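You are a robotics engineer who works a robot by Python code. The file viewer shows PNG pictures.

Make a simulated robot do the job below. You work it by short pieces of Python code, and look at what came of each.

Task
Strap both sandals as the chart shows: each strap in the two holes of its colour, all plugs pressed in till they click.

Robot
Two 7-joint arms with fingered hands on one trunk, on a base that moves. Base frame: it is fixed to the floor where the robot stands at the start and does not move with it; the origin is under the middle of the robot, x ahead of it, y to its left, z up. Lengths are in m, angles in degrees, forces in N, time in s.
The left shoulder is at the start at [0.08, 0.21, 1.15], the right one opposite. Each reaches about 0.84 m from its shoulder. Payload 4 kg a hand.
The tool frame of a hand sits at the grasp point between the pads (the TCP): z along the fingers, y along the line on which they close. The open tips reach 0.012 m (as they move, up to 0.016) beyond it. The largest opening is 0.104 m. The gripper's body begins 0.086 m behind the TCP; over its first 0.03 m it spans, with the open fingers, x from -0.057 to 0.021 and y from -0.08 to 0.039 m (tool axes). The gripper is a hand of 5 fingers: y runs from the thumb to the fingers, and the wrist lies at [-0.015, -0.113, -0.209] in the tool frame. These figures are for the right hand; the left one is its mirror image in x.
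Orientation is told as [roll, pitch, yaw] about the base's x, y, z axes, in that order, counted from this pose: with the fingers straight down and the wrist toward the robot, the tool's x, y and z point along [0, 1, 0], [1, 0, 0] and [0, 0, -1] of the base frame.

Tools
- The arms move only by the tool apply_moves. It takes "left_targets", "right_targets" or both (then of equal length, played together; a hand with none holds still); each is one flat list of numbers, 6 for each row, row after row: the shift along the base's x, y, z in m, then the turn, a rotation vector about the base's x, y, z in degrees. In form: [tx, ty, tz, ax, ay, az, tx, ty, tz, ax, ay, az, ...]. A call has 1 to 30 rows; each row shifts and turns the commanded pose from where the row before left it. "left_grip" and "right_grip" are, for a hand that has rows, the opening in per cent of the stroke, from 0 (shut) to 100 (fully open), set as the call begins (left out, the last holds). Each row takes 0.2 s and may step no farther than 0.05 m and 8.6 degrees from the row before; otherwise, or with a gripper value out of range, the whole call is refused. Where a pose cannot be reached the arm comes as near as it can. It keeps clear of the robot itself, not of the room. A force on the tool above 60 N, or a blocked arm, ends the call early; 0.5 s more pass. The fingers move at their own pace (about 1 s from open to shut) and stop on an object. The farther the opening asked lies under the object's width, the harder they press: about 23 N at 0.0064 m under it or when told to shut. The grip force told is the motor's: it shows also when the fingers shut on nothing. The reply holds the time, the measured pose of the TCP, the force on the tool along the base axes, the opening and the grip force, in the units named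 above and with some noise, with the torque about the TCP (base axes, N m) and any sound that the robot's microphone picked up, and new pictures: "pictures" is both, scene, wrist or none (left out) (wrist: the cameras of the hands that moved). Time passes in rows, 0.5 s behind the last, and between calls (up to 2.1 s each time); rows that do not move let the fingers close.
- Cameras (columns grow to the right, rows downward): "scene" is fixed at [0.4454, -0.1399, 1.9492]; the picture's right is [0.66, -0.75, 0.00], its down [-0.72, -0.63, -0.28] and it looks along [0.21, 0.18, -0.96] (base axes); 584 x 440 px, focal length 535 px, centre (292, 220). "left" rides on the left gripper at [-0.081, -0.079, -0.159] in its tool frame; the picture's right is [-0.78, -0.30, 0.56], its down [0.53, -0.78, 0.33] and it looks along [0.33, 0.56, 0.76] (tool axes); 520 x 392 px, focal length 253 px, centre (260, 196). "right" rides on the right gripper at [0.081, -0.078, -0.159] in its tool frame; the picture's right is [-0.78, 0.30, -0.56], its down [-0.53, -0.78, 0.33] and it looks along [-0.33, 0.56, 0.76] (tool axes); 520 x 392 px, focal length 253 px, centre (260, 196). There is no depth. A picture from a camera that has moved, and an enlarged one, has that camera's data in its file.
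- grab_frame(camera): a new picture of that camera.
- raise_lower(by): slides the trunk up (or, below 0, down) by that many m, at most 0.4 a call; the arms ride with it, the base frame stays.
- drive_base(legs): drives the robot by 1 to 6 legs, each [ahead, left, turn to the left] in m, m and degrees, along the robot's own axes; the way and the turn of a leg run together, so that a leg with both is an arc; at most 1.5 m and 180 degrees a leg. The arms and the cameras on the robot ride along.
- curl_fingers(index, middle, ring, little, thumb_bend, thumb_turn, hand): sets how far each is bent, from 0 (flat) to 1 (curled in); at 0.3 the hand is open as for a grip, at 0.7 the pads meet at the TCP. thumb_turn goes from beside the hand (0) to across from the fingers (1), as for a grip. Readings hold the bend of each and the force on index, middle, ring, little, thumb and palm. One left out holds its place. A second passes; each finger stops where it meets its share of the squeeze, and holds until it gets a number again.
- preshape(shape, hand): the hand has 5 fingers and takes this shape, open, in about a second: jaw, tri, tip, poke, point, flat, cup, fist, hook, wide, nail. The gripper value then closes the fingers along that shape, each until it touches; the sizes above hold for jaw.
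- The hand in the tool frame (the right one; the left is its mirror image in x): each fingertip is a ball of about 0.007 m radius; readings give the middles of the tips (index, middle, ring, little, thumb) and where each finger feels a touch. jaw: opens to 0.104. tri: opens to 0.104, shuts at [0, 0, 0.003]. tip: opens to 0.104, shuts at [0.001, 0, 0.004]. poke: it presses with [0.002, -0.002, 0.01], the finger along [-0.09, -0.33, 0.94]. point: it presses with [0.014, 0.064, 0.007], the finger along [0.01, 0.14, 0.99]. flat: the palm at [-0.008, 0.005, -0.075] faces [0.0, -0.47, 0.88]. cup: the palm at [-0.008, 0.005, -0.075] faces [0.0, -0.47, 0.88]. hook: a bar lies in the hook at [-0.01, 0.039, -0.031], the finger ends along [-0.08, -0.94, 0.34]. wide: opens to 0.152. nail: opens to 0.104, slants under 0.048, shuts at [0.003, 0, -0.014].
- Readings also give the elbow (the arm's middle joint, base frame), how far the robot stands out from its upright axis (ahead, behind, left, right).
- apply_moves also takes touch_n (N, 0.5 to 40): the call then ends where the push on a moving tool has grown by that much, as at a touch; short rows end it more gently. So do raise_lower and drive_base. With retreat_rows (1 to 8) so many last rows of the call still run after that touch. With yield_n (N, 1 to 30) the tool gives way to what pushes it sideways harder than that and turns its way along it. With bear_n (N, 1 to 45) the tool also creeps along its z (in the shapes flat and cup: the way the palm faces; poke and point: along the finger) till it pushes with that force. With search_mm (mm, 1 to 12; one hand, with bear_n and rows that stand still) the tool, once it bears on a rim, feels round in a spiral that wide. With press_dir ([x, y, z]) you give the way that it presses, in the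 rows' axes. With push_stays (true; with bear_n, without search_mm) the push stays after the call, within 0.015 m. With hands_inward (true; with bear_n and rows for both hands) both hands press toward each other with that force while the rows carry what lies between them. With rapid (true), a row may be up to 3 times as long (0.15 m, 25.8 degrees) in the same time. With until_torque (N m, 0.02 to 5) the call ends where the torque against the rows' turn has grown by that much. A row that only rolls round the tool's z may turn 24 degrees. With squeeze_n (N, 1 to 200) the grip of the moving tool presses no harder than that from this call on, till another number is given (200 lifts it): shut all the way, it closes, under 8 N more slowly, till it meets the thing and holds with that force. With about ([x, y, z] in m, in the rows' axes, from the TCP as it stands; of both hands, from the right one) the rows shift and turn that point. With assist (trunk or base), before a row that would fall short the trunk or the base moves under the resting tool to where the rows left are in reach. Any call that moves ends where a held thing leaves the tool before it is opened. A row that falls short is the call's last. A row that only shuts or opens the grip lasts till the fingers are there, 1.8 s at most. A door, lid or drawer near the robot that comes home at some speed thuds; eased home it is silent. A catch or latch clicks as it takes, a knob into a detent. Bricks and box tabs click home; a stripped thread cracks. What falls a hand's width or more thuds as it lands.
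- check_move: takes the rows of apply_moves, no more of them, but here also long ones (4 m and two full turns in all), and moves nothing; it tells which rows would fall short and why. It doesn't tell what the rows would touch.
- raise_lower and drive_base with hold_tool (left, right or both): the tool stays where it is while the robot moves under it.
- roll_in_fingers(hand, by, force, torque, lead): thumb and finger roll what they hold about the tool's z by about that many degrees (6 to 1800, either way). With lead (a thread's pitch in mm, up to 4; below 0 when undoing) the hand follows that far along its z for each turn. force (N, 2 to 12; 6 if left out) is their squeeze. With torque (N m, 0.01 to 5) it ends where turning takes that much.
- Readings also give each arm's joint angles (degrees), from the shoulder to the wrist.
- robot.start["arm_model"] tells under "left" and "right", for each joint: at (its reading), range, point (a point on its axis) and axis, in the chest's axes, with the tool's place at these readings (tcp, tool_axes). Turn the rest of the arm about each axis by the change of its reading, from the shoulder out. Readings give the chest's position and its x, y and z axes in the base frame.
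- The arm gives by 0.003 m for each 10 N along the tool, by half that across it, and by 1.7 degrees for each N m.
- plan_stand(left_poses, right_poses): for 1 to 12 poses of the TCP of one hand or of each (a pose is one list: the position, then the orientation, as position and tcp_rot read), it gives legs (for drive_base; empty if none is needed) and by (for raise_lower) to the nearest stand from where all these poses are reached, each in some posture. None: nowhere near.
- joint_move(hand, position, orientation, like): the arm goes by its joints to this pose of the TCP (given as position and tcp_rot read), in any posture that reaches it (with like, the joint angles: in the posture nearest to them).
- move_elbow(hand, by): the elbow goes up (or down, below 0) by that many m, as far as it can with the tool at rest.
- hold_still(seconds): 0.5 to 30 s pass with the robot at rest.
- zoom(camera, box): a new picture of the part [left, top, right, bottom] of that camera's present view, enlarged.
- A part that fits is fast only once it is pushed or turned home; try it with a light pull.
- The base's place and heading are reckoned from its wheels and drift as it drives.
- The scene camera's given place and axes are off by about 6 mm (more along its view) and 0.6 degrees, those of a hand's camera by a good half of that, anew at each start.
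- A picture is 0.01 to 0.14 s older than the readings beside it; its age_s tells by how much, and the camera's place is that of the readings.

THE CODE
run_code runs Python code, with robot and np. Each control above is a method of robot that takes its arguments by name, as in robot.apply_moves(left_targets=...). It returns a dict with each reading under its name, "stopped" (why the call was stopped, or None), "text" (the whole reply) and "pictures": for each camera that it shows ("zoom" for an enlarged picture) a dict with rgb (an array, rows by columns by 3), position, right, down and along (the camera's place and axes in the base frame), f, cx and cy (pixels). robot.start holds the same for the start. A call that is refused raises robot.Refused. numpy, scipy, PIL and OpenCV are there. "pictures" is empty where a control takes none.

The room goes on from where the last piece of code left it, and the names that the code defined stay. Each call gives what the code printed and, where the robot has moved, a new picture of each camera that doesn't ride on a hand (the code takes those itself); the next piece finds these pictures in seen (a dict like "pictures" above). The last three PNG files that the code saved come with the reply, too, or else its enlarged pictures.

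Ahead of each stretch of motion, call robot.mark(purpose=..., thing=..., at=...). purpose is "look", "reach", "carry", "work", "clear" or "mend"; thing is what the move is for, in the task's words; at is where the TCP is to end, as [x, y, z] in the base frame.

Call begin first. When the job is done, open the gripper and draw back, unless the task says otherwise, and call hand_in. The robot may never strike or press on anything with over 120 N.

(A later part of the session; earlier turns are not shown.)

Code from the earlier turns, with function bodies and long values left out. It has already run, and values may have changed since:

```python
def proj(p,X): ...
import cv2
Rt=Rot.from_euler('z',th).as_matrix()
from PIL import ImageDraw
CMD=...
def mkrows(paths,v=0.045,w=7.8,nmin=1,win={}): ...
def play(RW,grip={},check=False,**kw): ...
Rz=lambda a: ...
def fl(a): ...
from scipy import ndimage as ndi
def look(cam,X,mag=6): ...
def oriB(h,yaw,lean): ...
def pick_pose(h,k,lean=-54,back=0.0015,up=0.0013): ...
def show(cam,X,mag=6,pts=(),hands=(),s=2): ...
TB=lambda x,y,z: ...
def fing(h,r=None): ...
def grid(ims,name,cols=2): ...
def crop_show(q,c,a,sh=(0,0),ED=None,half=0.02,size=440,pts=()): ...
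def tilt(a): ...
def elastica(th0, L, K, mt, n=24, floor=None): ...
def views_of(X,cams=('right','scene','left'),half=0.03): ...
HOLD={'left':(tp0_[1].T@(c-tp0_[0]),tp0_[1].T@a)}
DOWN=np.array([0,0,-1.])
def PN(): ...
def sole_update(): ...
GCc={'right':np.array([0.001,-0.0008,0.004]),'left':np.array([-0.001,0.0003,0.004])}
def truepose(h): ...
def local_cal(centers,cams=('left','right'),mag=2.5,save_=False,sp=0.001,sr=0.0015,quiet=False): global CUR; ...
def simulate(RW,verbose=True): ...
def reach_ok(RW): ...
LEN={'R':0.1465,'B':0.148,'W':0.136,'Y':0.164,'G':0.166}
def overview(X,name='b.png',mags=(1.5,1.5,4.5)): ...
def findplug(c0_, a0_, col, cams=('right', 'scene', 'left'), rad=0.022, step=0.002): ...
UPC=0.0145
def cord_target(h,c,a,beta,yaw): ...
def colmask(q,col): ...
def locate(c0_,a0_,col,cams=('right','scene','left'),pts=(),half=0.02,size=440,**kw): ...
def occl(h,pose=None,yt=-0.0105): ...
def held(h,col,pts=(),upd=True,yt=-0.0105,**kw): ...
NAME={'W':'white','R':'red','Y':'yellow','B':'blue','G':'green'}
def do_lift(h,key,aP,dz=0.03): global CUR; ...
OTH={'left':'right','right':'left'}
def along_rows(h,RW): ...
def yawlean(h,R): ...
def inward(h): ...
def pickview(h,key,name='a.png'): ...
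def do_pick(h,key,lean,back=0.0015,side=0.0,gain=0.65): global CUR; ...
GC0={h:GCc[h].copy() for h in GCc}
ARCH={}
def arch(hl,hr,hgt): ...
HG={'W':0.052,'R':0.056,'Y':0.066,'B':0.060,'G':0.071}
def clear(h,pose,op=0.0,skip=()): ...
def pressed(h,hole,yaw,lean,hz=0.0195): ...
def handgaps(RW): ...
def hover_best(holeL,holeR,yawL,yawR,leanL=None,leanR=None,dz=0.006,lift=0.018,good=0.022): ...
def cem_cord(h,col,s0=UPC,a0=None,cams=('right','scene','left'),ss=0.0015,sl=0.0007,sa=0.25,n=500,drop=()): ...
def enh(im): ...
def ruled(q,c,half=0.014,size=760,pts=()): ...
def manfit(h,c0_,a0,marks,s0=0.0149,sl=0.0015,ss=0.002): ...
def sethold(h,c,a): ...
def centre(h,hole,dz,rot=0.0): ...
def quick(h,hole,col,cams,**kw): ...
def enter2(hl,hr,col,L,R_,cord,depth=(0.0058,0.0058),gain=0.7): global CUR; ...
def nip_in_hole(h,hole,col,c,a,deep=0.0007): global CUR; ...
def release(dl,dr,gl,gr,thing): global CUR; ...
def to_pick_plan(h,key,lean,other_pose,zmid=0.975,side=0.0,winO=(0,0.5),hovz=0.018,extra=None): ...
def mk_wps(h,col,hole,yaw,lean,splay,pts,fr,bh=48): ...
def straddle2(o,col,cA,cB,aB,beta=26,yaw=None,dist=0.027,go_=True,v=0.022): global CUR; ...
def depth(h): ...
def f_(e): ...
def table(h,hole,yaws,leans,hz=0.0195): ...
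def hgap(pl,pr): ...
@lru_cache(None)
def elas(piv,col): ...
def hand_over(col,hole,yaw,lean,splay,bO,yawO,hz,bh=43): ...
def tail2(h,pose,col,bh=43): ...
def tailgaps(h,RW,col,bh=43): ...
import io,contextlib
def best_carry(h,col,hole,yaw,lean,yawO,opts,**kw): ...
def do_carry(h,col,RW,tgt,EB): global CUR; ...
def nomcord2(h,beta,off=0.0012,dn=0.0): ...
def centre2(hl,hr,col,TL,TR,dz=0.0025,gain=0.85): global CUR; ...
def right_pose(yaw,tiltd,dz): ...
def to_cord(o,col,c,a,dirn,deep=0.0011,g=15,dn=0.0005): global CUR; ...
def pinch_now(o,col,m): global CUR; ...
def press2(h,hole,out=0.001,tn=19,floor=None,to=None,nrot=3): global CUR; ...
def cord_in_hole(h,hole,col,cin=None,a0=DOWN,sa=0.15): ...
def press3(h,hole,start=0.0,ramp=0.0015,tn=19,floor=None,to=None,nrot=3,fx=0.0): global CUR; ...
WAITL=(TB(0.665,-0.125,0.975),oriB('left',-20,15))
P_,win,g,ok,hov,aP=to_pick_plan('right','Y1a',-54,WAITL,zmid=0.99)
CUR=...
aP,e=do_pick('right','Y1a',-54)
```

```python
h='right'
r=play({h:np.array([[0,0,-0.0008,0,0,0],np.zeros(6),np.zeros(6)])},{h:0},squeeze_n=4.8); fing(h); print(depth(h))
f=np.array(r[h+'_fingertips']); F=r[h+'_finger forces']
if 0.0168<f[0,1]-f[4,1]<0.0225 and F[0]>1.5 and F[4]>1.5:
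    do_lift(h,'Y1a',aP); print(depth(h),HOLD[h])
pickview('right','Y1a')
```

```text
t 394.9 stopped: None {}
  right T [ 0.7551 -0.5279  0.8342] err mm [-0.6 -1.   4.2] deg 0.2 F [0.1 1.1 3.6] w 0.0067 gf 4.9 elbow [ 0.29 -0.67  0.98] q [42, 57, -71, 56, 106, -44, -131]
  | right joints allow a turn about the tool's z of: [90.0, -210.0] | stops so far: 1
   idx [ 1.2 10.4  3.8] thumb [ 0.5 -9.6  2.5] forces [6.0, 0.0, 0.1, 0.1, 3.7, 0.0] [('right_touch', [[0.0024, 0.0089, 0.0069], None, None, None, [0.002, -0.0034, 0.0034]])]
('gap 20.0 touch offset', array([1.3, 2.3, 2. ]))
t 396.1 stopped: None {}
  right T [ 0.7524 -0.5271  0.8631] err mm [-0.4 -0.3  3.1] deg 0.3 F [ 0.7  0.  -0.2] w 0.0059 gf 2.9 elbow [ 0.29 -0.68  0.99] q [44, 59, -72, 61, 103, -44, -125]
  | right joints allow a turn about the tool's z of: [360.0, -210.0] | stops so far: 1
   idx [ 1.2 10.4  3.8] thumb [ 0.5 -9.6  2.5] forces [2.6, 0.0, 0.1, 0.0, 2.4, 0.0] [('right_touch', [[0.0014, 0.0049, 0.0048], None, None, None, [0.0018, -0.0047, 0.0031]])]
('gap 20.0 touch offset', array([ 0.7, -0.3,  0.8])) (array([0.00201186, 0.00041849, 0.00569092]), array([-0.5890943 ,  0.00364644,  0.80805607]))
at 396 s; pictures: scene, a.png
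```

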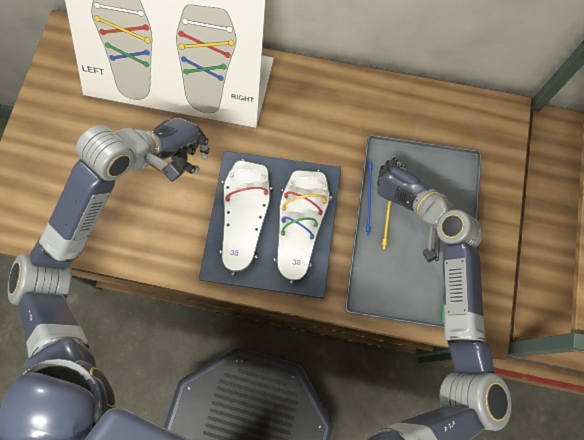

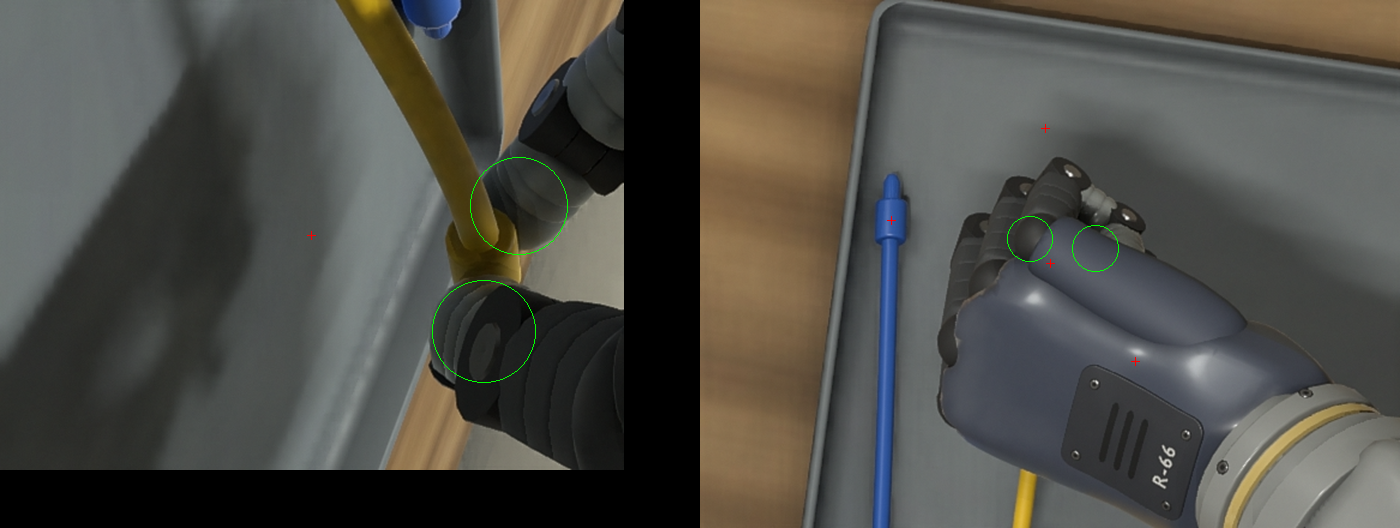

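```python
HC=[PN()['LL1'],PN()['LR2'],PN()['LL3'],PN()['LR4']]
wps=[(TB(0.735,-0.527,0.94),oriB('right',86,-38)),(TB(0.70,-0.47,1.045),oriB('right',58,-3)),(TB(0.65,-0.34,1.045),oriB('right',20,28))]
res=best_carry('right','Y','LR2',-16,34,-20,[(wps,None,(0.4,1),(0,1))],betaO=36,hz=0.142,splay=16,bh=45,dy=-0.005)
g,RW,tgt,EB=res[0]; simulate(RW); tailgaps('right',RW,'Y',45)
gp=cord_target('left',EB[0],EB[1],36,-20); print((Rt.T@EB[0]).round(3),tilt(EB[1]),np.round(yawlean('left',gp[1])),'gap at grasp %.3f'%hgap(gp,tgt),clear('left',gp,7))
```

```text
(0.4, 1) (0, 1) 18 rows gap 0.108
  sim left 18 rows q [45, 58, -51, 89, 59, -84, 16] err 0.0000 margin 29 elbow [0.38 0.11 0.98] gaps: table 0.086 post 0.655 shelf 0.658
  sim right 18 rows q [26, 102, -99, 91, 81, -38, 81] err 0.0000 margin 22 elbow [ 0.38 -0.65  1.22] gaps: table 0.100 post 0.034 shelf 0.058
  arm-arm gap min 0.108 at row 17, end 0.108
      0 [0.682, -0.525, 0.72] 0.191 0.46
      1 [0.67, -0.523, 0.754] 0.167 0.44
      2 [0.657, -0.517, 0.793] 0.141 0.418
      3 [0.647, -0.502, 0.819] 0.118 0.394
      4 [0.638, -0.484, 0.843] 0.096 0.369
      5 [0.631, -0.466, 0.867] 0.08 0.346
      6 [0.624, -0.446, 0.892] 0.064 0.321
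      7 [0.619, -0.426, 0.915] 0.053 0.298
      8 [0.615, -0.401, 0.927] 0.038 0.272
      9 [0.61, -0.371, 0.933] 0.019 0.244
      10 [0.606, -0.342, 0.939] 0.015 0.216
      11 [0.605, -0.312, 0.943] 0.027 0.189
      12 [0.605, -0.283, 0.949] 0.048 0.161
      13 [0.61, -0.253, 0.952] 0.06 0.131
      14 [0.62, -0.22, 0.947] 0.041 0.097
      15 [0.636, -0.189, 0.932] 0.022 0.065
      16 [0.652, -0.168, 0.92] 0.025 0.048
      17 [0.661, -0.16, 0.916] 0.032 0.042
[ 0.659 -0.165  0.93 ] axisT [ 0.091  0.316 -0.944] tilt from down 19.2 [-19.  17.   1.] gap at grasp 0.072 ([(np.float64(38.3), 'LW', 'index'), (np.float64(40.1), 'LR', 'thumb')], 'low 0.937 thumb at [ 0.643 -0.163  0.944]')
at 396 s; pictures: none, as the robot has not moved
```

```python
wps=[(TB(0.735,-0.527,0.945),oriB('right',86,-38)),(TB(0.70,-0.475,1.055),oriB('right',55,-3)),(TB(0.65,-0.34,1.058),oriB('right',12,28))]
res=best_carry('right','Y','LR2',-12,34,-15,[(wps,None,(0.4,1),(0,1))],betaO=36,hz=0.145,splay=4,bh=45,dy=-0.005)
g,RW,tgt,EB=res[0]; g=simulate(RW); tailgaps('right',RW,'Y',45)
gp=cord_target('left',EB[0],EB[1],36,-15); print('gap at grasp %.3f'%hgap(gp,tgt))
if g>0.03 and reach_ok(RW): cA,aA,cB,aB=do_carry('right','Y',RW,tgt,EB)
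```

```text
(0.4, 1) (0, 1) 18 rows gap 0.094
  sim left 18 rows q [47, 57, -51, 94, 56, -85, 22] err 0.0000 margin 29 elbow [0.37 0.11 0.98] gaps: table 0.082 post 0.650 shelf 0.654
  sim right 18 rows q [25, 105, -100, 96, 67, -42, 102] err 0.0000 margin 19 elbow [ 0.38 -0.64  1.23] gaps: table 0.102 post 0.034 shelf 0.057
  arm-arm gap min 0.094 at row 17, end 0.094
      0 [0.681, -0.525, 0.721] 0.19 0.459
      1 [0.67, -0.523, 0.758] 0.164 0.438
      2 [0.656, -0.516, 0.8] 0.137 0.414
      3 [0.647, -0.501, 0.827] 0.115 0.39
      4 [0.638, -0.483, 0.851] 0.095 0.366
      5 [0.631, -0.465, 0.877] 0.079 0.342
      6 [0.625, -0.446, 0.902] 0.066 0.318
      7 [0.621, -0.425, 0.926] 0.057 0.295
      8 [0.618, -0.399, 0.94] 0.044 0.268
      9 [0.615, -0.37, 0.944] 0.028 0.24
      10 [0.613, -0.34, 0.949] 0.027 0.212
      11 [0.612, -0.311, 0.955] 0.04 0.184
      12 [0.615, -0.281, 0.961] 0.059 0.155
      13 [0.621, -0.253, 0.965] 0.064 0.126
      14 [0.63, -0.222, 0.96] 0.049 0.095
      15 [0.64, -0.191, 0.941] 0.029 0.064
      16 [0.649, -0.168, 0.925] 0.027 0.047
      17 [0.654, -0.159, 0.917] 0.03 0.044
gap at grasp 0.058
t 401.1 stopped: None {}
  right T [ 0.6305 -0.2647  1.0029] err mm [-0.9 -0.7  2. ] deg 0.1 F [-0.1  0.3  0. ] w 0.0059 gf 3.0 elbow [ 0.38 -0.65  1.23] q [25, 106, -101, 97, 67, -42, 102]
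  left T [ 0.6599 -0.1254  0.9579] err mm [-0.9 -0.3 -0.4] deg 0.2 F [ 0.9 -0.2  0.4] w 0.0148 gf 0.1 elbow [0.37 0.11 0.98] q [47, 57, -51, 95, 56, -86, 23]
  | left joints allow a turn about the tool's z of: [120.0, -150.0] | right joints allow a turn about the tool's z of: [140.0, -30.0] | stops so far: 1
   idx [ 1.2 10.4  3.8] thumb [ 0.5 -9.6  2.5] forces [2.4, 0.0, 0.0, 0.1, 2.4, 0.0] [('right_touch', [[0.0028, 0.0051, 0.0045], None, None, None, [0.0024, -0.0042, 0.0046]])]
   ('gap 20.0 touch offset', array([1.7, 0.1, 1.4]))
   soles {'L': [0.9, -1.6, np.float64(-0.67), 6], 'R': [-0.8, -0.4, np.float64(-0.22), 0]}
   corr left 5 holes [-0.9  0.8 -0.7] rms 0.46 | right 5 holes [-1.   1.3 -0.1] rms 0.48
 plug [ 0.6331 -0.2575  0.9992] axisT [-0.049 -0.239 -0.97 ] tilt from down 14.1 score 29
   in tool [2.9 1.1 5.9] [-0.743 -0.003  0.67 ] beta 48
   coarse [ 0.6417 -0.1586  0.9371]
 plug [ 0.6428 -0.1573  0.9296] axisT [ 0.05   0.319 -0.946] tilt from down 18.8 score 1
at 402 s; pictures: scene, a.png, b.png
```

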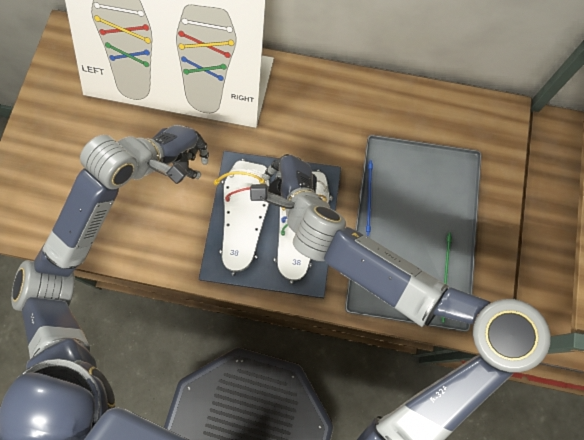

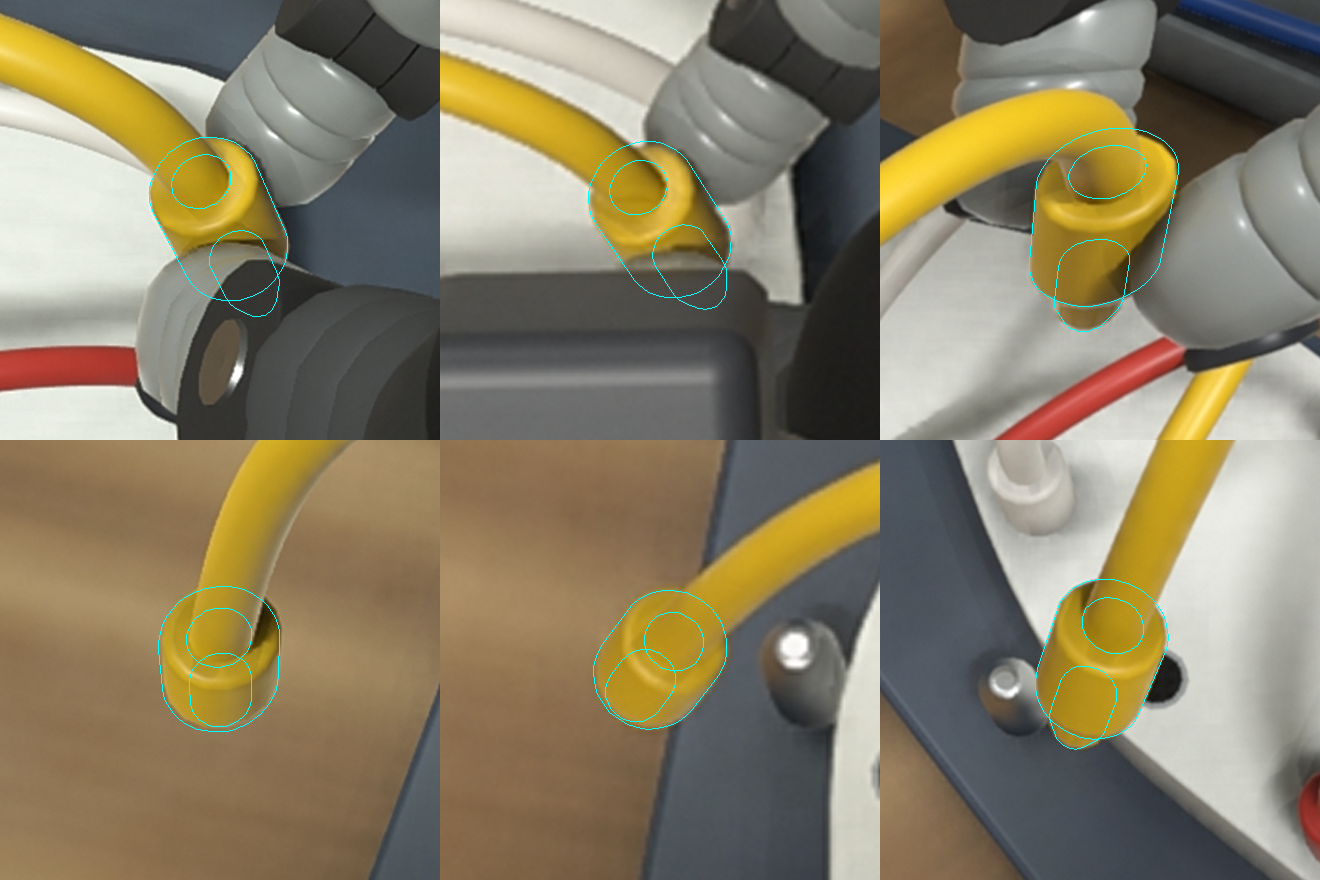

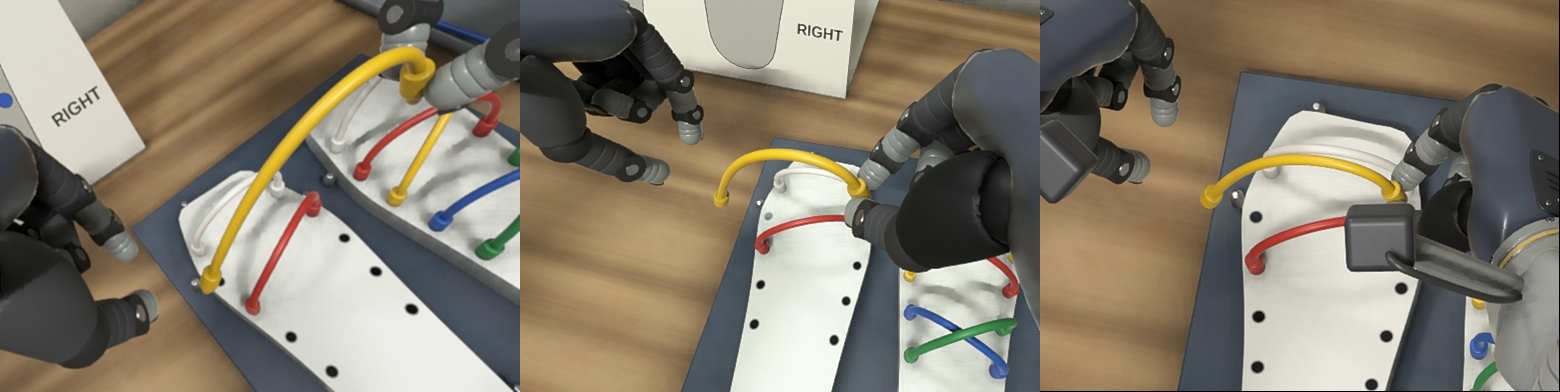

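```python
local_cal(HC); cB0=findplug(cB,aB,'Y',rad=0.014); cB,aB,ims=locate(cB0,aB,'Y',sa=0.12)
out=straddle2('left','Y',cA,cB,aB,beta=34,yaw=-8,dist=0.022)
if out: c,a,e=out
```

```text
corr left 5 holes [-0.9  0.8 -0.7] rms 0.46 | right 5 holes [-1.   1.3 -0.1] rms 0.48
 plug [ 0.6428 -0.1573  0.9293] axisT [ 0.053  0.316 -0.947] tilt from down 18.7 score 17
  sim left 3 rows q [44, 53, -56, 103, 44, -86, 36] err 0.0000 margin 29 elbow [0.37 0.1  0.96] gaps: table 0.068 post 0.597 shelf 0.604
  arm-arm gap min 0.054 at row 2, end 0.054
   yaw -8 yaw/lean [-8. 15. -0.]
   plug gaps [np.float64(23.2), np.float64(7.2), np.float64(3.9)]
t 402.7 stopped: None {}
  left T [ 0.6408 -0.1622  0.9482] err mm [-1.2 -2.4  1.6] deg 0.4 F [-0.4 -0.3  0.5] w 0.0148 gf 0.0 elbow [0.37 0.09 0.96] q [44, 52, -55, 104, 44, -87, 36]
  | left joints allow a turn about the tool's z of: [180.0, -150.0] | stops so far: 1
   corr left 6 holes [-0.5  0.4  0.4] rms 0.21 | right 5 holes [-1.   1.3 -0.1] rms 0.48
 plug [ 0.6416 -0.1563  0.9298] axisT [ 0.025  0.318 -0.948] tilt from down 18.6 score 0
   cord - pinch T [ 0.3  2.  -0.2] tool [ 2.   0.  -0.4]
at 403 s; pictures: scene, a.png
```

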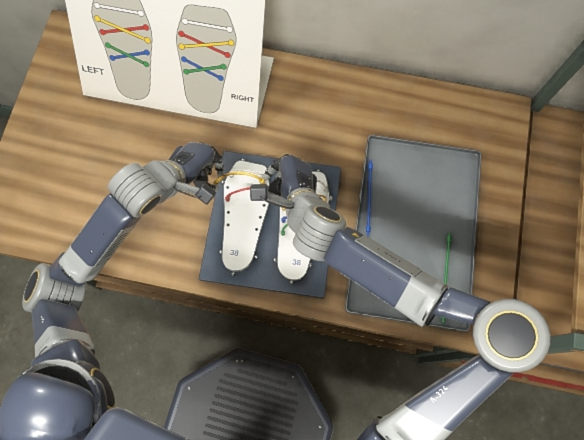

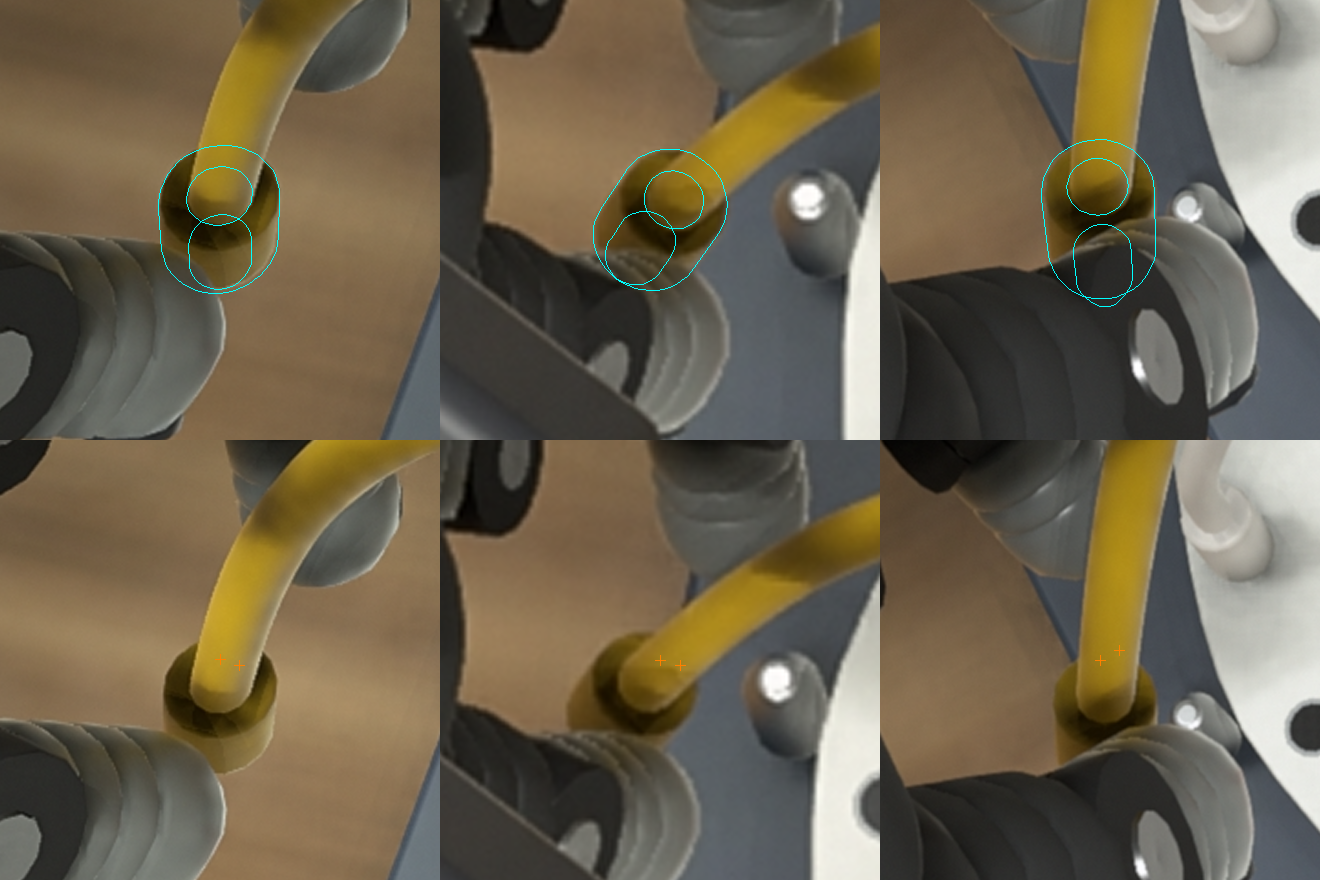

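```python
pinch_now('left','Y',a*0.0014-inward('left')*0.0002); print(depth('right'))
```

```text
t 403.8 stopped: None {}
  left T [ 0.6408 -0.1615  0.9464] err mm [-1.3 -2.3  1.1] deg 0.4 F [ 0.2 -0.5  0. ] w 0.0002 gf 5.5 elbow [0.37 0.09 0.96] q [44, 52, -55, 104, 44, -86, 36]
  | left joints allow a turn about the tool's z of: [180.0, -150.0] | stops so far: 1
   idx [-0.9  7.5  4.4] thumb [-0.1 -8.2  3.7] forces [0.0, 0.1, 0.0, 0.0, 0.1, 0.0] []
   pinch y left 0.8
('gap 20.0 touch offset', array([0.9, 0.1, 1.6]))
at 404 s; pictures: scene, a.png
```

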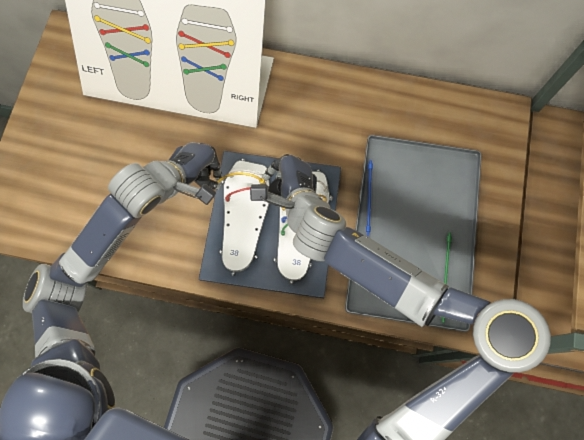

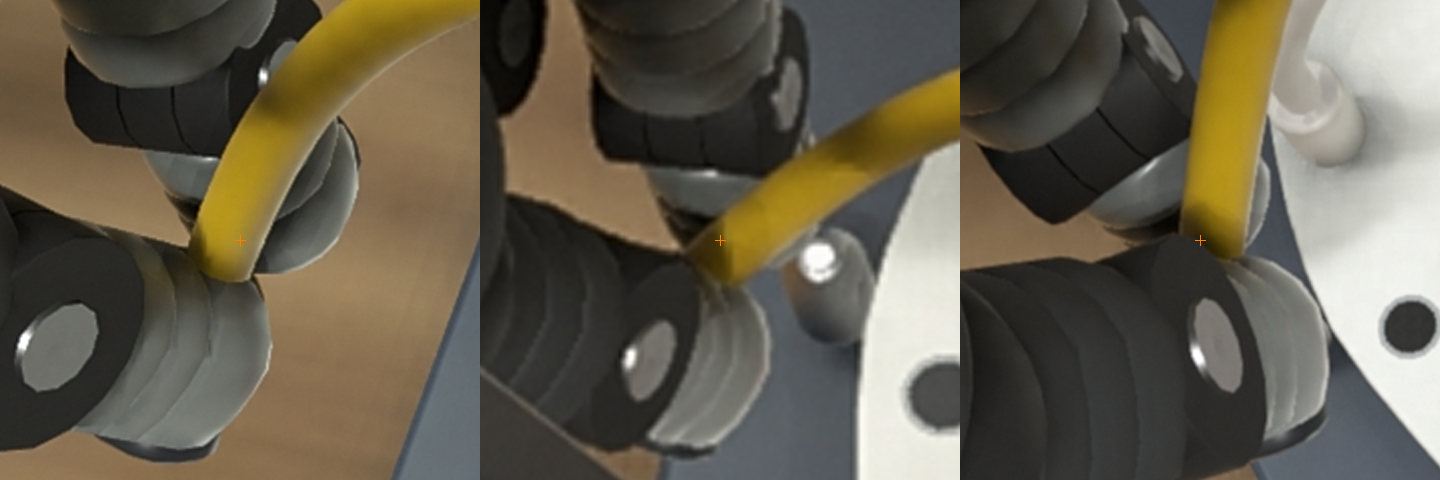

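```python
nomcord2('left',34,0.0,0.0)
def hang(col,tiltd,free=0.007):
    x,z,t,_=elastica(np.radians(tiltd),LEN[col]-0.014-free,3.9e-4,0.1); return x-0.007*np.sin(np.radians(tiltd)),z-0.007*np.cos(np.radians(tiltd)),t
print('red check',hang('R',6,0.0115),'(seen 0.0995,-0.028,32)','white',hang('W',0,0.009),'(seen .094,-.006,39)','yellow',hang('Y',7))
pl=pressed('left','LL1',3,38)
for yaw in (-40,-32,-24,-16,-8,0,8,16):
    print(yaw,' | '.join('b%d %s g%.3f'%(b,' '.join('%.1f%s%s'%(x[0],x[1],x[2][0]) for x in clear('right',pressed('right','LR2',yaw,b))[0]),hgap(pl,pressed('right','LR2',yaw,b))) for b in (14,18,22)))
```

```text
red check (np.float64(0.09911092079812213), np.float64(-0.020748112228994125), np.float64(41.7143580898275)) (seen 0.0995,-0.028,32) white (np.float64(0.09659454297688995), np.float64(0.002654370980174045), np.float64(54.98026737112532)) (seen .094,-.006,39) yellow (np.float64(0.098089772994012), np.float64(-0.057325518249724025), np.float64(23.790799185088815))
-40 b14 5.5RYr 7.0RBl g-0.013 | b18 2.1RBl 4.2RYr g-0.007 | b22 -3.0RBl 3.8RYr g0.002
-32 b14 1.5RYr 9.4LRi g-0.011 | b18 -0.8RYr 4.8RBl g-0.001 | b22 -2.5RYr 0.0RBl g0.011
-24 b14 0.6RYr 7.2LRi g-0.004 | b18 -3.1RYr 6.8RBl g0.008 | b22 -6.3RYr 2.6RBl g0.021
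-16 b14 -2.4RYl 4.8LRi g0.006 | b18 -5.1RYl 5.7LRi g0.019 | b22 -3.9RYl 5.8RRr g0.032
-8 b14 -2.2RYl 2.3LRi g0.018 | b18 -6.6RYl 3.2LRi g0.031 | b22 -8.7RYl 1.3RRl g0.044
0 b14 -0.0LRi 0.6RYl g0.030 | b18 -4.3RYl 0.8RRl g0.043 | b22 -8.7RYl -4.1RRl g0.055
8 b14 -2.6LRi 2.0RYl g0.043 | b18 -2.5RYl -1.7LRi g0.055 | b22 -5.8RYl -3.1RRl g0.055
16 b14 -4.5LRi 6.2RYl g0.055 | b18 -4.1LRi 3.5RYl g0.055 | b22 -3.4LRi -0.5RRl g0.055
at 404 s; pictures: none, as the robot has not moved
```

```python
def axis_pose(h,point,off,at,want,yaw):
    y=Rt@Rz(yaw)@np.array([1.,0,0]); y=y-(y@want)*want; y/=np.linalg.norm(y); yt=np.array([0,1.,0]); yt=yt-(yt@at)*at; yt/=np.linalg.norm(yt)
    R=np.c_[want,y,np.cross(want,y)]@np.c_[at,yt,np.cross(at,yt)].T; return (point-R@off,R)
def swap_plan(o,col,holeO,holeH,yawO,yawH,betaH,hz,tiltd=7,dzc=-0.006,dt=-5):
    h=OTH[o]; N=PN(); ch=N[holeH]-N[holeO]; ch/=np.linalg.norm(ch)
    for k in CMD: CMD[k]=list(truepose(k))
    pin=N[holeO]+(0,0,hz); po=axis_pose(o,pin,GCc[o],HOLD[o][1],np.cos(np.radians(tiltd))*DOWN-np.sin(np.radians(tiltd))*ch,yawO)
    x,z,t=hang(col,tiltd); cE=pin+x*ch+(0,0,z+dzc); t+=dt; aE=np.sin(np.radians(t))*ch+np.cos(np.radians(t))*DOWN
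    s=-1 if h=='right' else 1; b=np.degrees(np.arctan2(abs(HOLD[h][1][0]),HOLD[h][1][2])); b1=max(b-8,betaH)
    p1=axis_pose(h,cE,HOLD[h][0],np.array([s*np.sin(np.radians(b1)),0,np.cos(np.radians(b1))]),aE,yawH)
    p2=cord_target(h,cE,aE,betaH,yawH); p2=(p2[0]+(0,0,0.002),p2[1])
    RW1=mkrows({o:[po],h:[p1]},v=0.022,w=6); g1=simulate(RW1); ok=reach_ok(RW1)
    keep={k:list(v) for k,v in CMD.items()}; CMD[o]=list(po); CMD[h]=list(p1); RW2=mkrows({h:[p2]},v=0.012,w=6.5); g2=min(hgap(*((p_,po) if h=='left' else (po,p_))) for p_ in along_rows(h,RW2)); cl=[clear(h,p_,8)[0][0][0] for p_ in along_rows(h,RW2)]
    CMD.update(keep)
    print('   free plug',(Rt.T@cE).round(3),round(t),'holder',np.round(yawlean(o,po[1])),'taker',np.round(yawlean(h,p1[1])),np.round(yawlean(h,p2[1])),'gaps %.3f %.3f'%(g1,g2),ok,len(RW1[h]),len(RW2[h]),cl)
    return dict(RW1=RW1,RW2=RW2,cE=cE,aE=aE,ch=ch,ok=ok and g1>0.018 and g2>0.018,p2=p2,h=h,o=o,col=col)
def do_swap(S):
    global CUR
    h,o,col=S['h'],S['o'],S['col']
    robot.mark(purpose='carry',thing=NAME[col]+' strap',at=fl(along_rows(o,S['RW1'])[-1][0])); r=play(S['RW1'])
    if r['stopped']: return
    robot.mark(purpose='reach',thing=NAME[col]+' strap just above its plug',at=fl(S['p2'][0])); play(S['RW2'],{h:17}); CUR={}; GCc[h]=GC0[h].copy(); local_cal(HC)
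    c0=findplug(S['cE'],S['aE'],col,rad=0.018); c,a,ims=locate(c0,S['aE'],col,sa=0.15,occ=occl(h,None,-0.017)); tp,tR=truepose(h); pin=tp+tR@GCc[h]
    print('   cord - pinch',(Rt.T@(c-UPC*a-pin)*1000).round(1)); grid(ims+[crop_show(q,c-UPC*a,None,pts=[pin,c-UPC*a]) for q in views_of(c-UPC*a)],'a.png',3); return c,a
for yo in (0,-8,-16):
    S=swap_plan('left','Y','LL1','LR2',yo,10,16,0.12)
```

```text
sim left 6 rows q [43, 51, -50, 102, 45, -82, 43] err 0.0000 margin 29 elbow [0.37 0.09 0.95] gaps: table 0.060 post 0.598 shelf 0.605
  sim right 6 rows q [19, 97, -107, 82, 88, -41, 63] err 0.0000 margin 19 elbow [ 0.41 -0.62  1.2 ] gaps: table 0.129 post 0.128 shelf 0.164
  arm-arm gap min 0.040 at row 2, end 0.055
   free plug [ 0.63  -0.261  0.909] 19 holder [-1. 27. -2.] taker [ 4. 23.  9.] [ 8. -1.  9.] gaps 0.040 0.003 True 6 6 [np.float64(14.0), np.float64(14.1), np.float64(14.8), np.float64(15.5), np.float64(16.4), np.float64(16.9)]
  sim left 6 rows q [43, 53, -49, 98, 53, -82, 34] err 0.0000 margin 30 elbow [0.37 0.09 0.96] gaps: table 0.066 post 0.599 shelf 0.606
  sim right 6 rows q [19, 97, -107, 82, 88, -41, 63] err 0.0000 margin 19 elbow [ 0.41 -0.62  1.2 ] gaps: table 0.129 post 0.128 shelf 0.164
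  arm-arm gap min 0.046 at row 1, end 0.066
   free plug [ 0.63  -0.261  0.909] 19 holder [-9. 27. -1.] taker [ 4. 23.  9.] [ 8. -1.  9.] gaps 0.046 0.008 True 6 6 [np.float64(14.0), np.float64(14.1), np.float64(14.8), np.float64(15.5), np.float64(16.4), np.float64(16.9)]
  sim left 6 rows q [43, 55, -47, 92, 61, -82, 25] err 0.0000 margin 30 elbow [0.38 0.1  0.97] gaps: table 0.066 post 0.600 shelf 0.607
  sim right 6 rows q [19, 97, -107, 82, 88, -41, 63] err 0.0000 margin 19 elbow [ 0.41 -0.62  1.2 ] gaps: table 0.129 post 0.128 shelf 0.164
  arm-arm gap min 0.048 at row 1, end 0.076
   free plug [ 0.63  -0.261  0.909] 19 holder [-16.  27.  -0.] taker [ 4. 23.  9.] [ 8. -1.  9.] gaps 0.048 0.016 True 6 6 [np.float64(14.0), np.float64(14.1), np.float64(14.8), np.float64(15.5), np.float64(16.4), np.float64(16.9)]
at 404 s; pictures: scene
```

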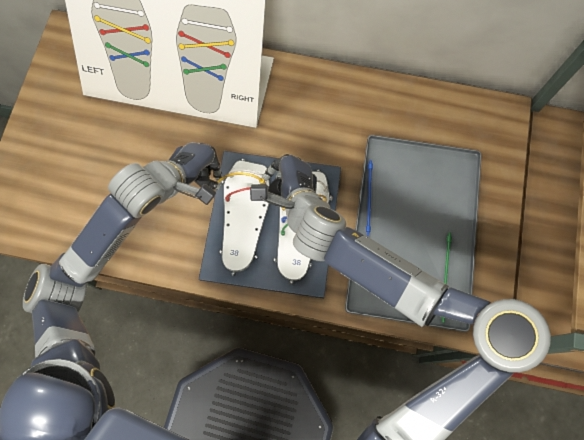

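```python
for yo,yh,tl in ((-16,20,6),(-22,10,6),(-22,20,6),(-10,26,6),(-16,26,6)):
    with contextlib.redirect_stdout(io.StringIO()) as f_: S=swap_plan('left','Y','LL1','LR2',yo,yh,17,0.12,tiltd=tl)
    print(yo,yh,tl,f_.getvalue().strip().split('\n')[-1][:150])
```

```text
-16 20 6    free plug [ 0.63  -0.262  0.91 ] 19 holder [-16.  28.  -0.] taker [12. 24. 12.] [17.  2. 11.] gaps 0.052 0.024 True 7 6 [np.float64(12.6), np.float
-22 10 6    free plug [ 0.63  -0.262  0.91 ] 19 holder [-22.  28.   0.] taker [ 4. 23.  9.] [ 7. -0.  9.] gaps 0.051 0.024 True 6 6 [np.float64(14.5), np.float
-22 20 6    free plug [ 0.63  -0.262  0.91 ] 19 holder [-22.  28.   0.] taker [12. 24. 12.] [17.  2. 11.] gaps 0.053 0.031 True 7 6 [np.float64(12.6), np.float
-10 26 6    free plug [ 0.63  -0.262  0.91 ] 19 holder [-11.  28.  -1.] taker [17. 25. 14.] [22.  3. 13.] gaps 0.053 0.021 True 8 6 [np.float64(11.6), np.float
-16 26 6    free plug [ 0.63  -0.262  0.91 ] 19 holder [-16.  28.  -0.] taker [17. 25. 14.] [22.  3. 13.] gaps 0.053 0.028 True 8 6 [np.float64(11.6), np.float
at 404 s; pictures: scene
```

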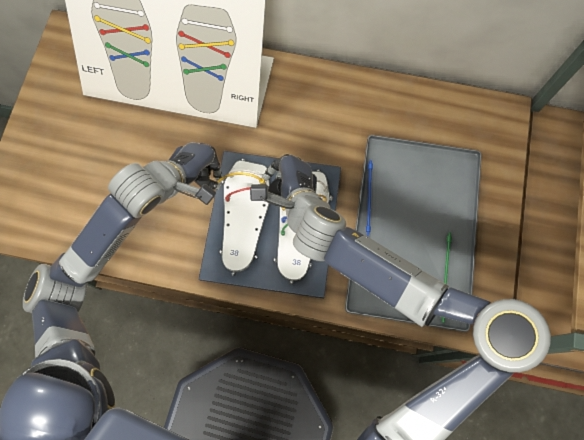

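```python
S=swap_plan('left','Y','LL1','LR2',-16,20,17,0.12,tiltd=6)
if S['ok']: c,a=do_swap(S)
```

```text
sim left 7 rows q [43, 55, -47, 92, 62, -82, 24] err 0.0000 margin 30 elbow [0.38 0.1  0.97] gaps: table 0.066 post 0.599 shelf 0.606
  sim right 7 rows q [18, 93, -102, 75, 100, -46, 40] err 0.0000 margin 19 elbow [ 0.41 -0.62  1.17] gaps: table 0.132 post 0.116 shelf 0.150
  arm-arm gap min 0.052 at row 1, end 0.072
   free plug [ 0.63  -0.262  0.91 ] 19 holder [-16.  28.  -0.] taker [12. 24. 12.] [17.  2. 11.] gaps 0.052 0.024 True 7 6 [np.float64(12.6), np.float64(12.8), np.float64(13.4), np.float64(14.2), np.float64(15.3), np.float64(15.8)]
t 406.2 stopped: None {}
  left T [ 0.6614 -0.1649  0.9761] err mm [0.1 0.6 0.7] deg 0.3 F [ 0.5  0.9 -0.1] w 0.0002 gf 6.2 elbow [0.38 0.09 0.97] q [44, 55, -48, 93, 62, -82, 25]
  right T [ 0.631  -0.2679  0.9146] err mm [-0.1 -1.4  0.3] deg 0.4 F [-0.8 -0.2  0.5] w 0.0059 gf 3.2 elbow [ 0.41 -0.62  1.17] q [18, 93, -101, 75, 98, -46, 41]
  | left joints allow a turn about the tool's z of: [110.0, -140.0] | right joints allow a turn about the tool's z of: [110.0, -90.0] | stops so far: 1
t 408.4 stopped: None {}
  right T [ 0.6335 -0.2579  0.9282] err mm [ 0.2 -0.2 -1.2] deg 0.3 F [ 0.5  0.7 -0.3] w 0.0166 gf 0.0 elbow [ 0.43 -0.55  1.23] q [5, 104, -108, 73, 91, -58, 48]
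  | right joints allow a turn about the tool's z of: [90.0, -90.0] | stops so far: 1
   corr left 6 holes [ 0.2  1.7 -1.1] rms 0.53 | right 6 holes [-0.5 -1.7  0.5] rms 0.47
 plug [ 0.65   -0.2659  0.9172] axisT [-0.133 -0.312 -0.941] tilt from down 19.8 score -0
   cord - pinch [20.2 -4.1  6.2]
at 409 s; pictures: scene, a.png
```

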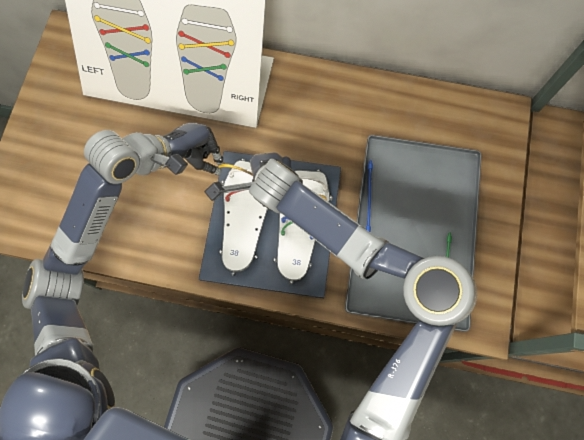

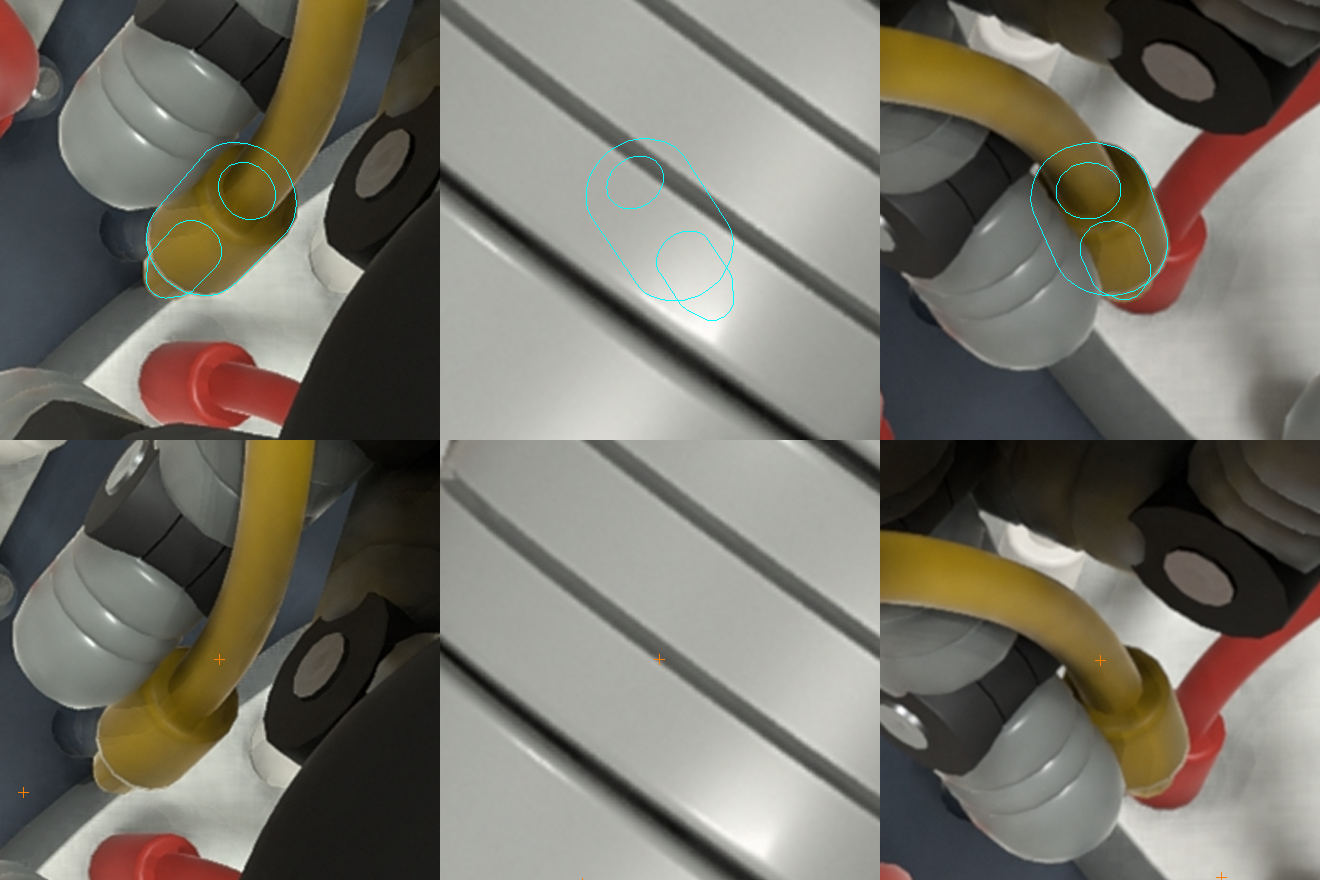

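```python
local_cal(HC); cL,aL,ims=held('left','Y',yt=-0.009+GCc['left'][1],upd=False,sp=0.0015,sa=0.12)
c,a,ims2=locate(c,a,'Y',cams=('right','left'),sa=0.1,occ=occl('right',None,-0.017))
grid(ims+ims2,'a.png',3); overview((cL+c)/2+(0,0,0.02),mags=(1.3,1.1,5))
tp,tR=truepose('right'); print('plug in right tool',(tR.T@(c-tp)*1000).round(1),'nominal left axis',tilt(truepose('left')[1]@HOLD['left'][1]))
```

```text
corr left 6 holes [ 0.3  1.7 -1.1] rms 0.53 | right 6 holes [-0.5 -1.7  0.5] rms 0.47
 plug [ 0.663  -0.1625  0.9586] axisT [ 0.232  0.186 -0.955] tilt from down 17.3 score -11
   in tool [ 9.3  0.1 13.8] [0.66  0.171 0.731] beta 42
 plug [ 0.6501 -0.2662  0.9167] axisT [-0.133 -0.31  -0.941] tilt from down 19.7 score 7
plug in right tool [-12.9  15.5   8.4] nominal left axis axisT [ 0.03   0.103 -0.994] tilt from down 6.2
at 409 s; pictures: a.png, b.png
```

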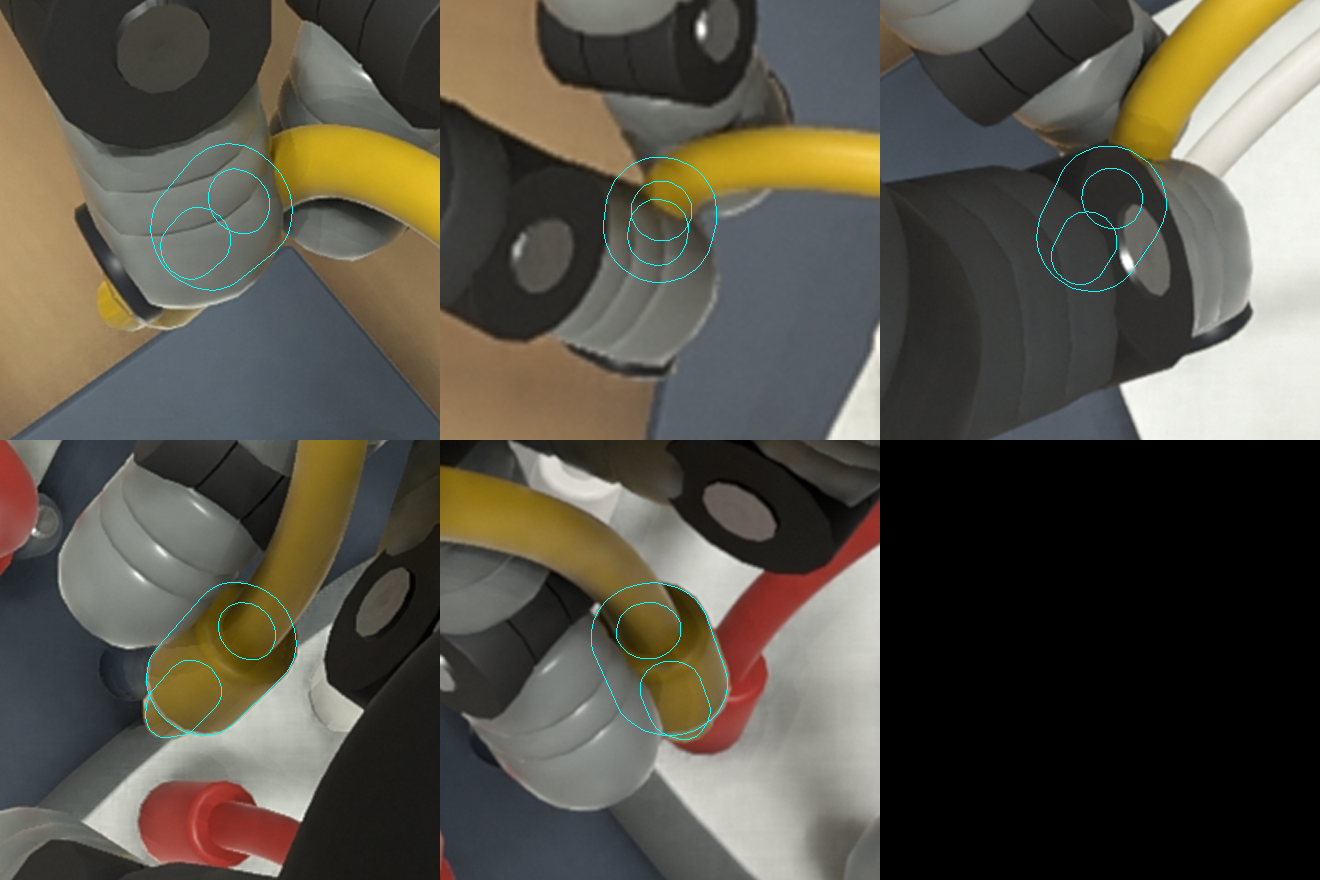

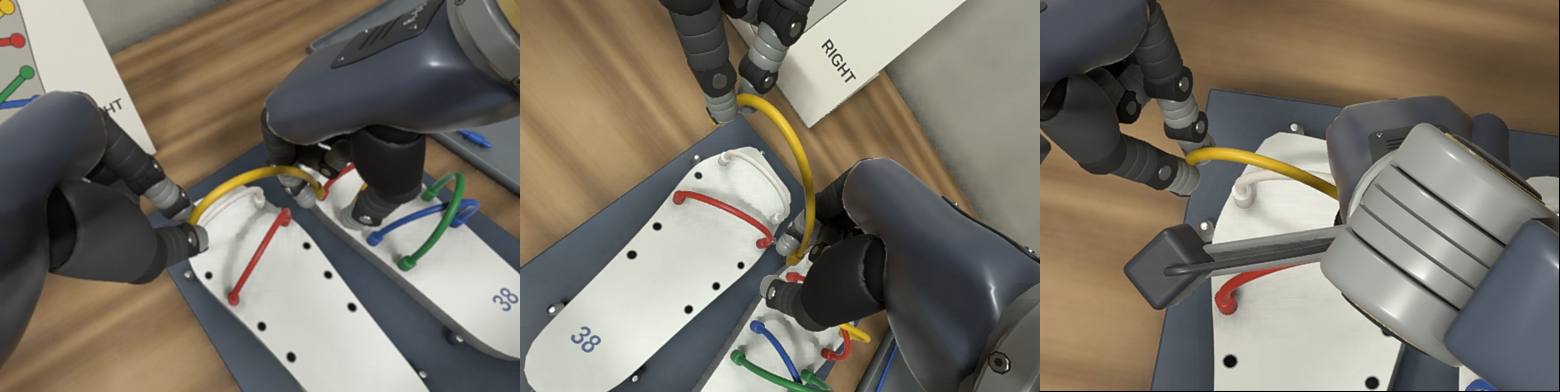

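```python
def trace(col,X,ys,xr,zr,mags=(2.2,1.6,6)):
    qs=[look(c_,X,m) for c_,m in zip(('left','right','scene'),mags)]; DT=[]
    for q in qs:
        M=(colmask(q,col)>0.5).astype(np.uint8); DT.append(ndi.gaussian_filter(cv2.distanceTransform(M,cv2.DIST_L2,5),0.8))
    out=[]
    for y in ys:
        gx,gz=np.meshgrid(np.arange(*xr,0.0003),np.arange(*zr,0.0003)); Pts=np.c_[gx.ravel(),np.full(gx.size,y),gz.ravel()]@Rt.T; S_=[]
        for q,D in zip(qs,DT):
            uv=proj(q,Pts); ppm=q['f']/((Pts-q['position'])@q['along'])/1000; S_.append(ndi.map_coordinates(D,[uv[:,1],uv[:,0]],order=1)/ppm)
        S_=np.array(S_); i=np.sqrt(S_).sum(0).argmax(); out.append(Rt.T@Pts[i]); print('  ',out[-1].round(4),S_[:,i].round(1))
    return np.array(out)
tp,tR=truepose('left'); print('left pinch',(Rt.T@(tp+tR@GCc['left'])).round(4))
tr=trace('Y',TB(0.657,-0.21,0.98),np.arange(-0.172,-0.262,-0.01),(0.635,0.685),(0.93,1.01))
```

```text
left pinch [ 0.6625 -0.167   0.9721]
   [ 0.6599 -0.172   0.9843] [2.8 3.1 2.9]
   [ 0.659  -0.182   0.9909] [2.6 3.4 2.8]
   [ 0.659  -0.192   0.9909] [2.7 3.9 2.7]
   [ 0.6602 -0.202   0.984 ] [2.1 5.8 2.6]
   [ 0.6581 -0.212   0.984 ] [2.4 4.5 2.4]
   [ 0.656  -0.222   0.9813] [2.5 3.  2.4]
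   [ 0.6536 -0.232   0.9747] [3.  2.9 1.7]
   [ 0.6683 -0.242   0.9465] [3.5 3.7 0. ]
   [ 0.6728 -0.252   0.93  ] [3.8 3.7 0. ]
   [ 0.6479 -0.262   0.93  ] [2.8 3.5 0. ]
at 409 s; pictures: 5345_zoom.png, 5347_zoom.png, 5349_zoom.png
```

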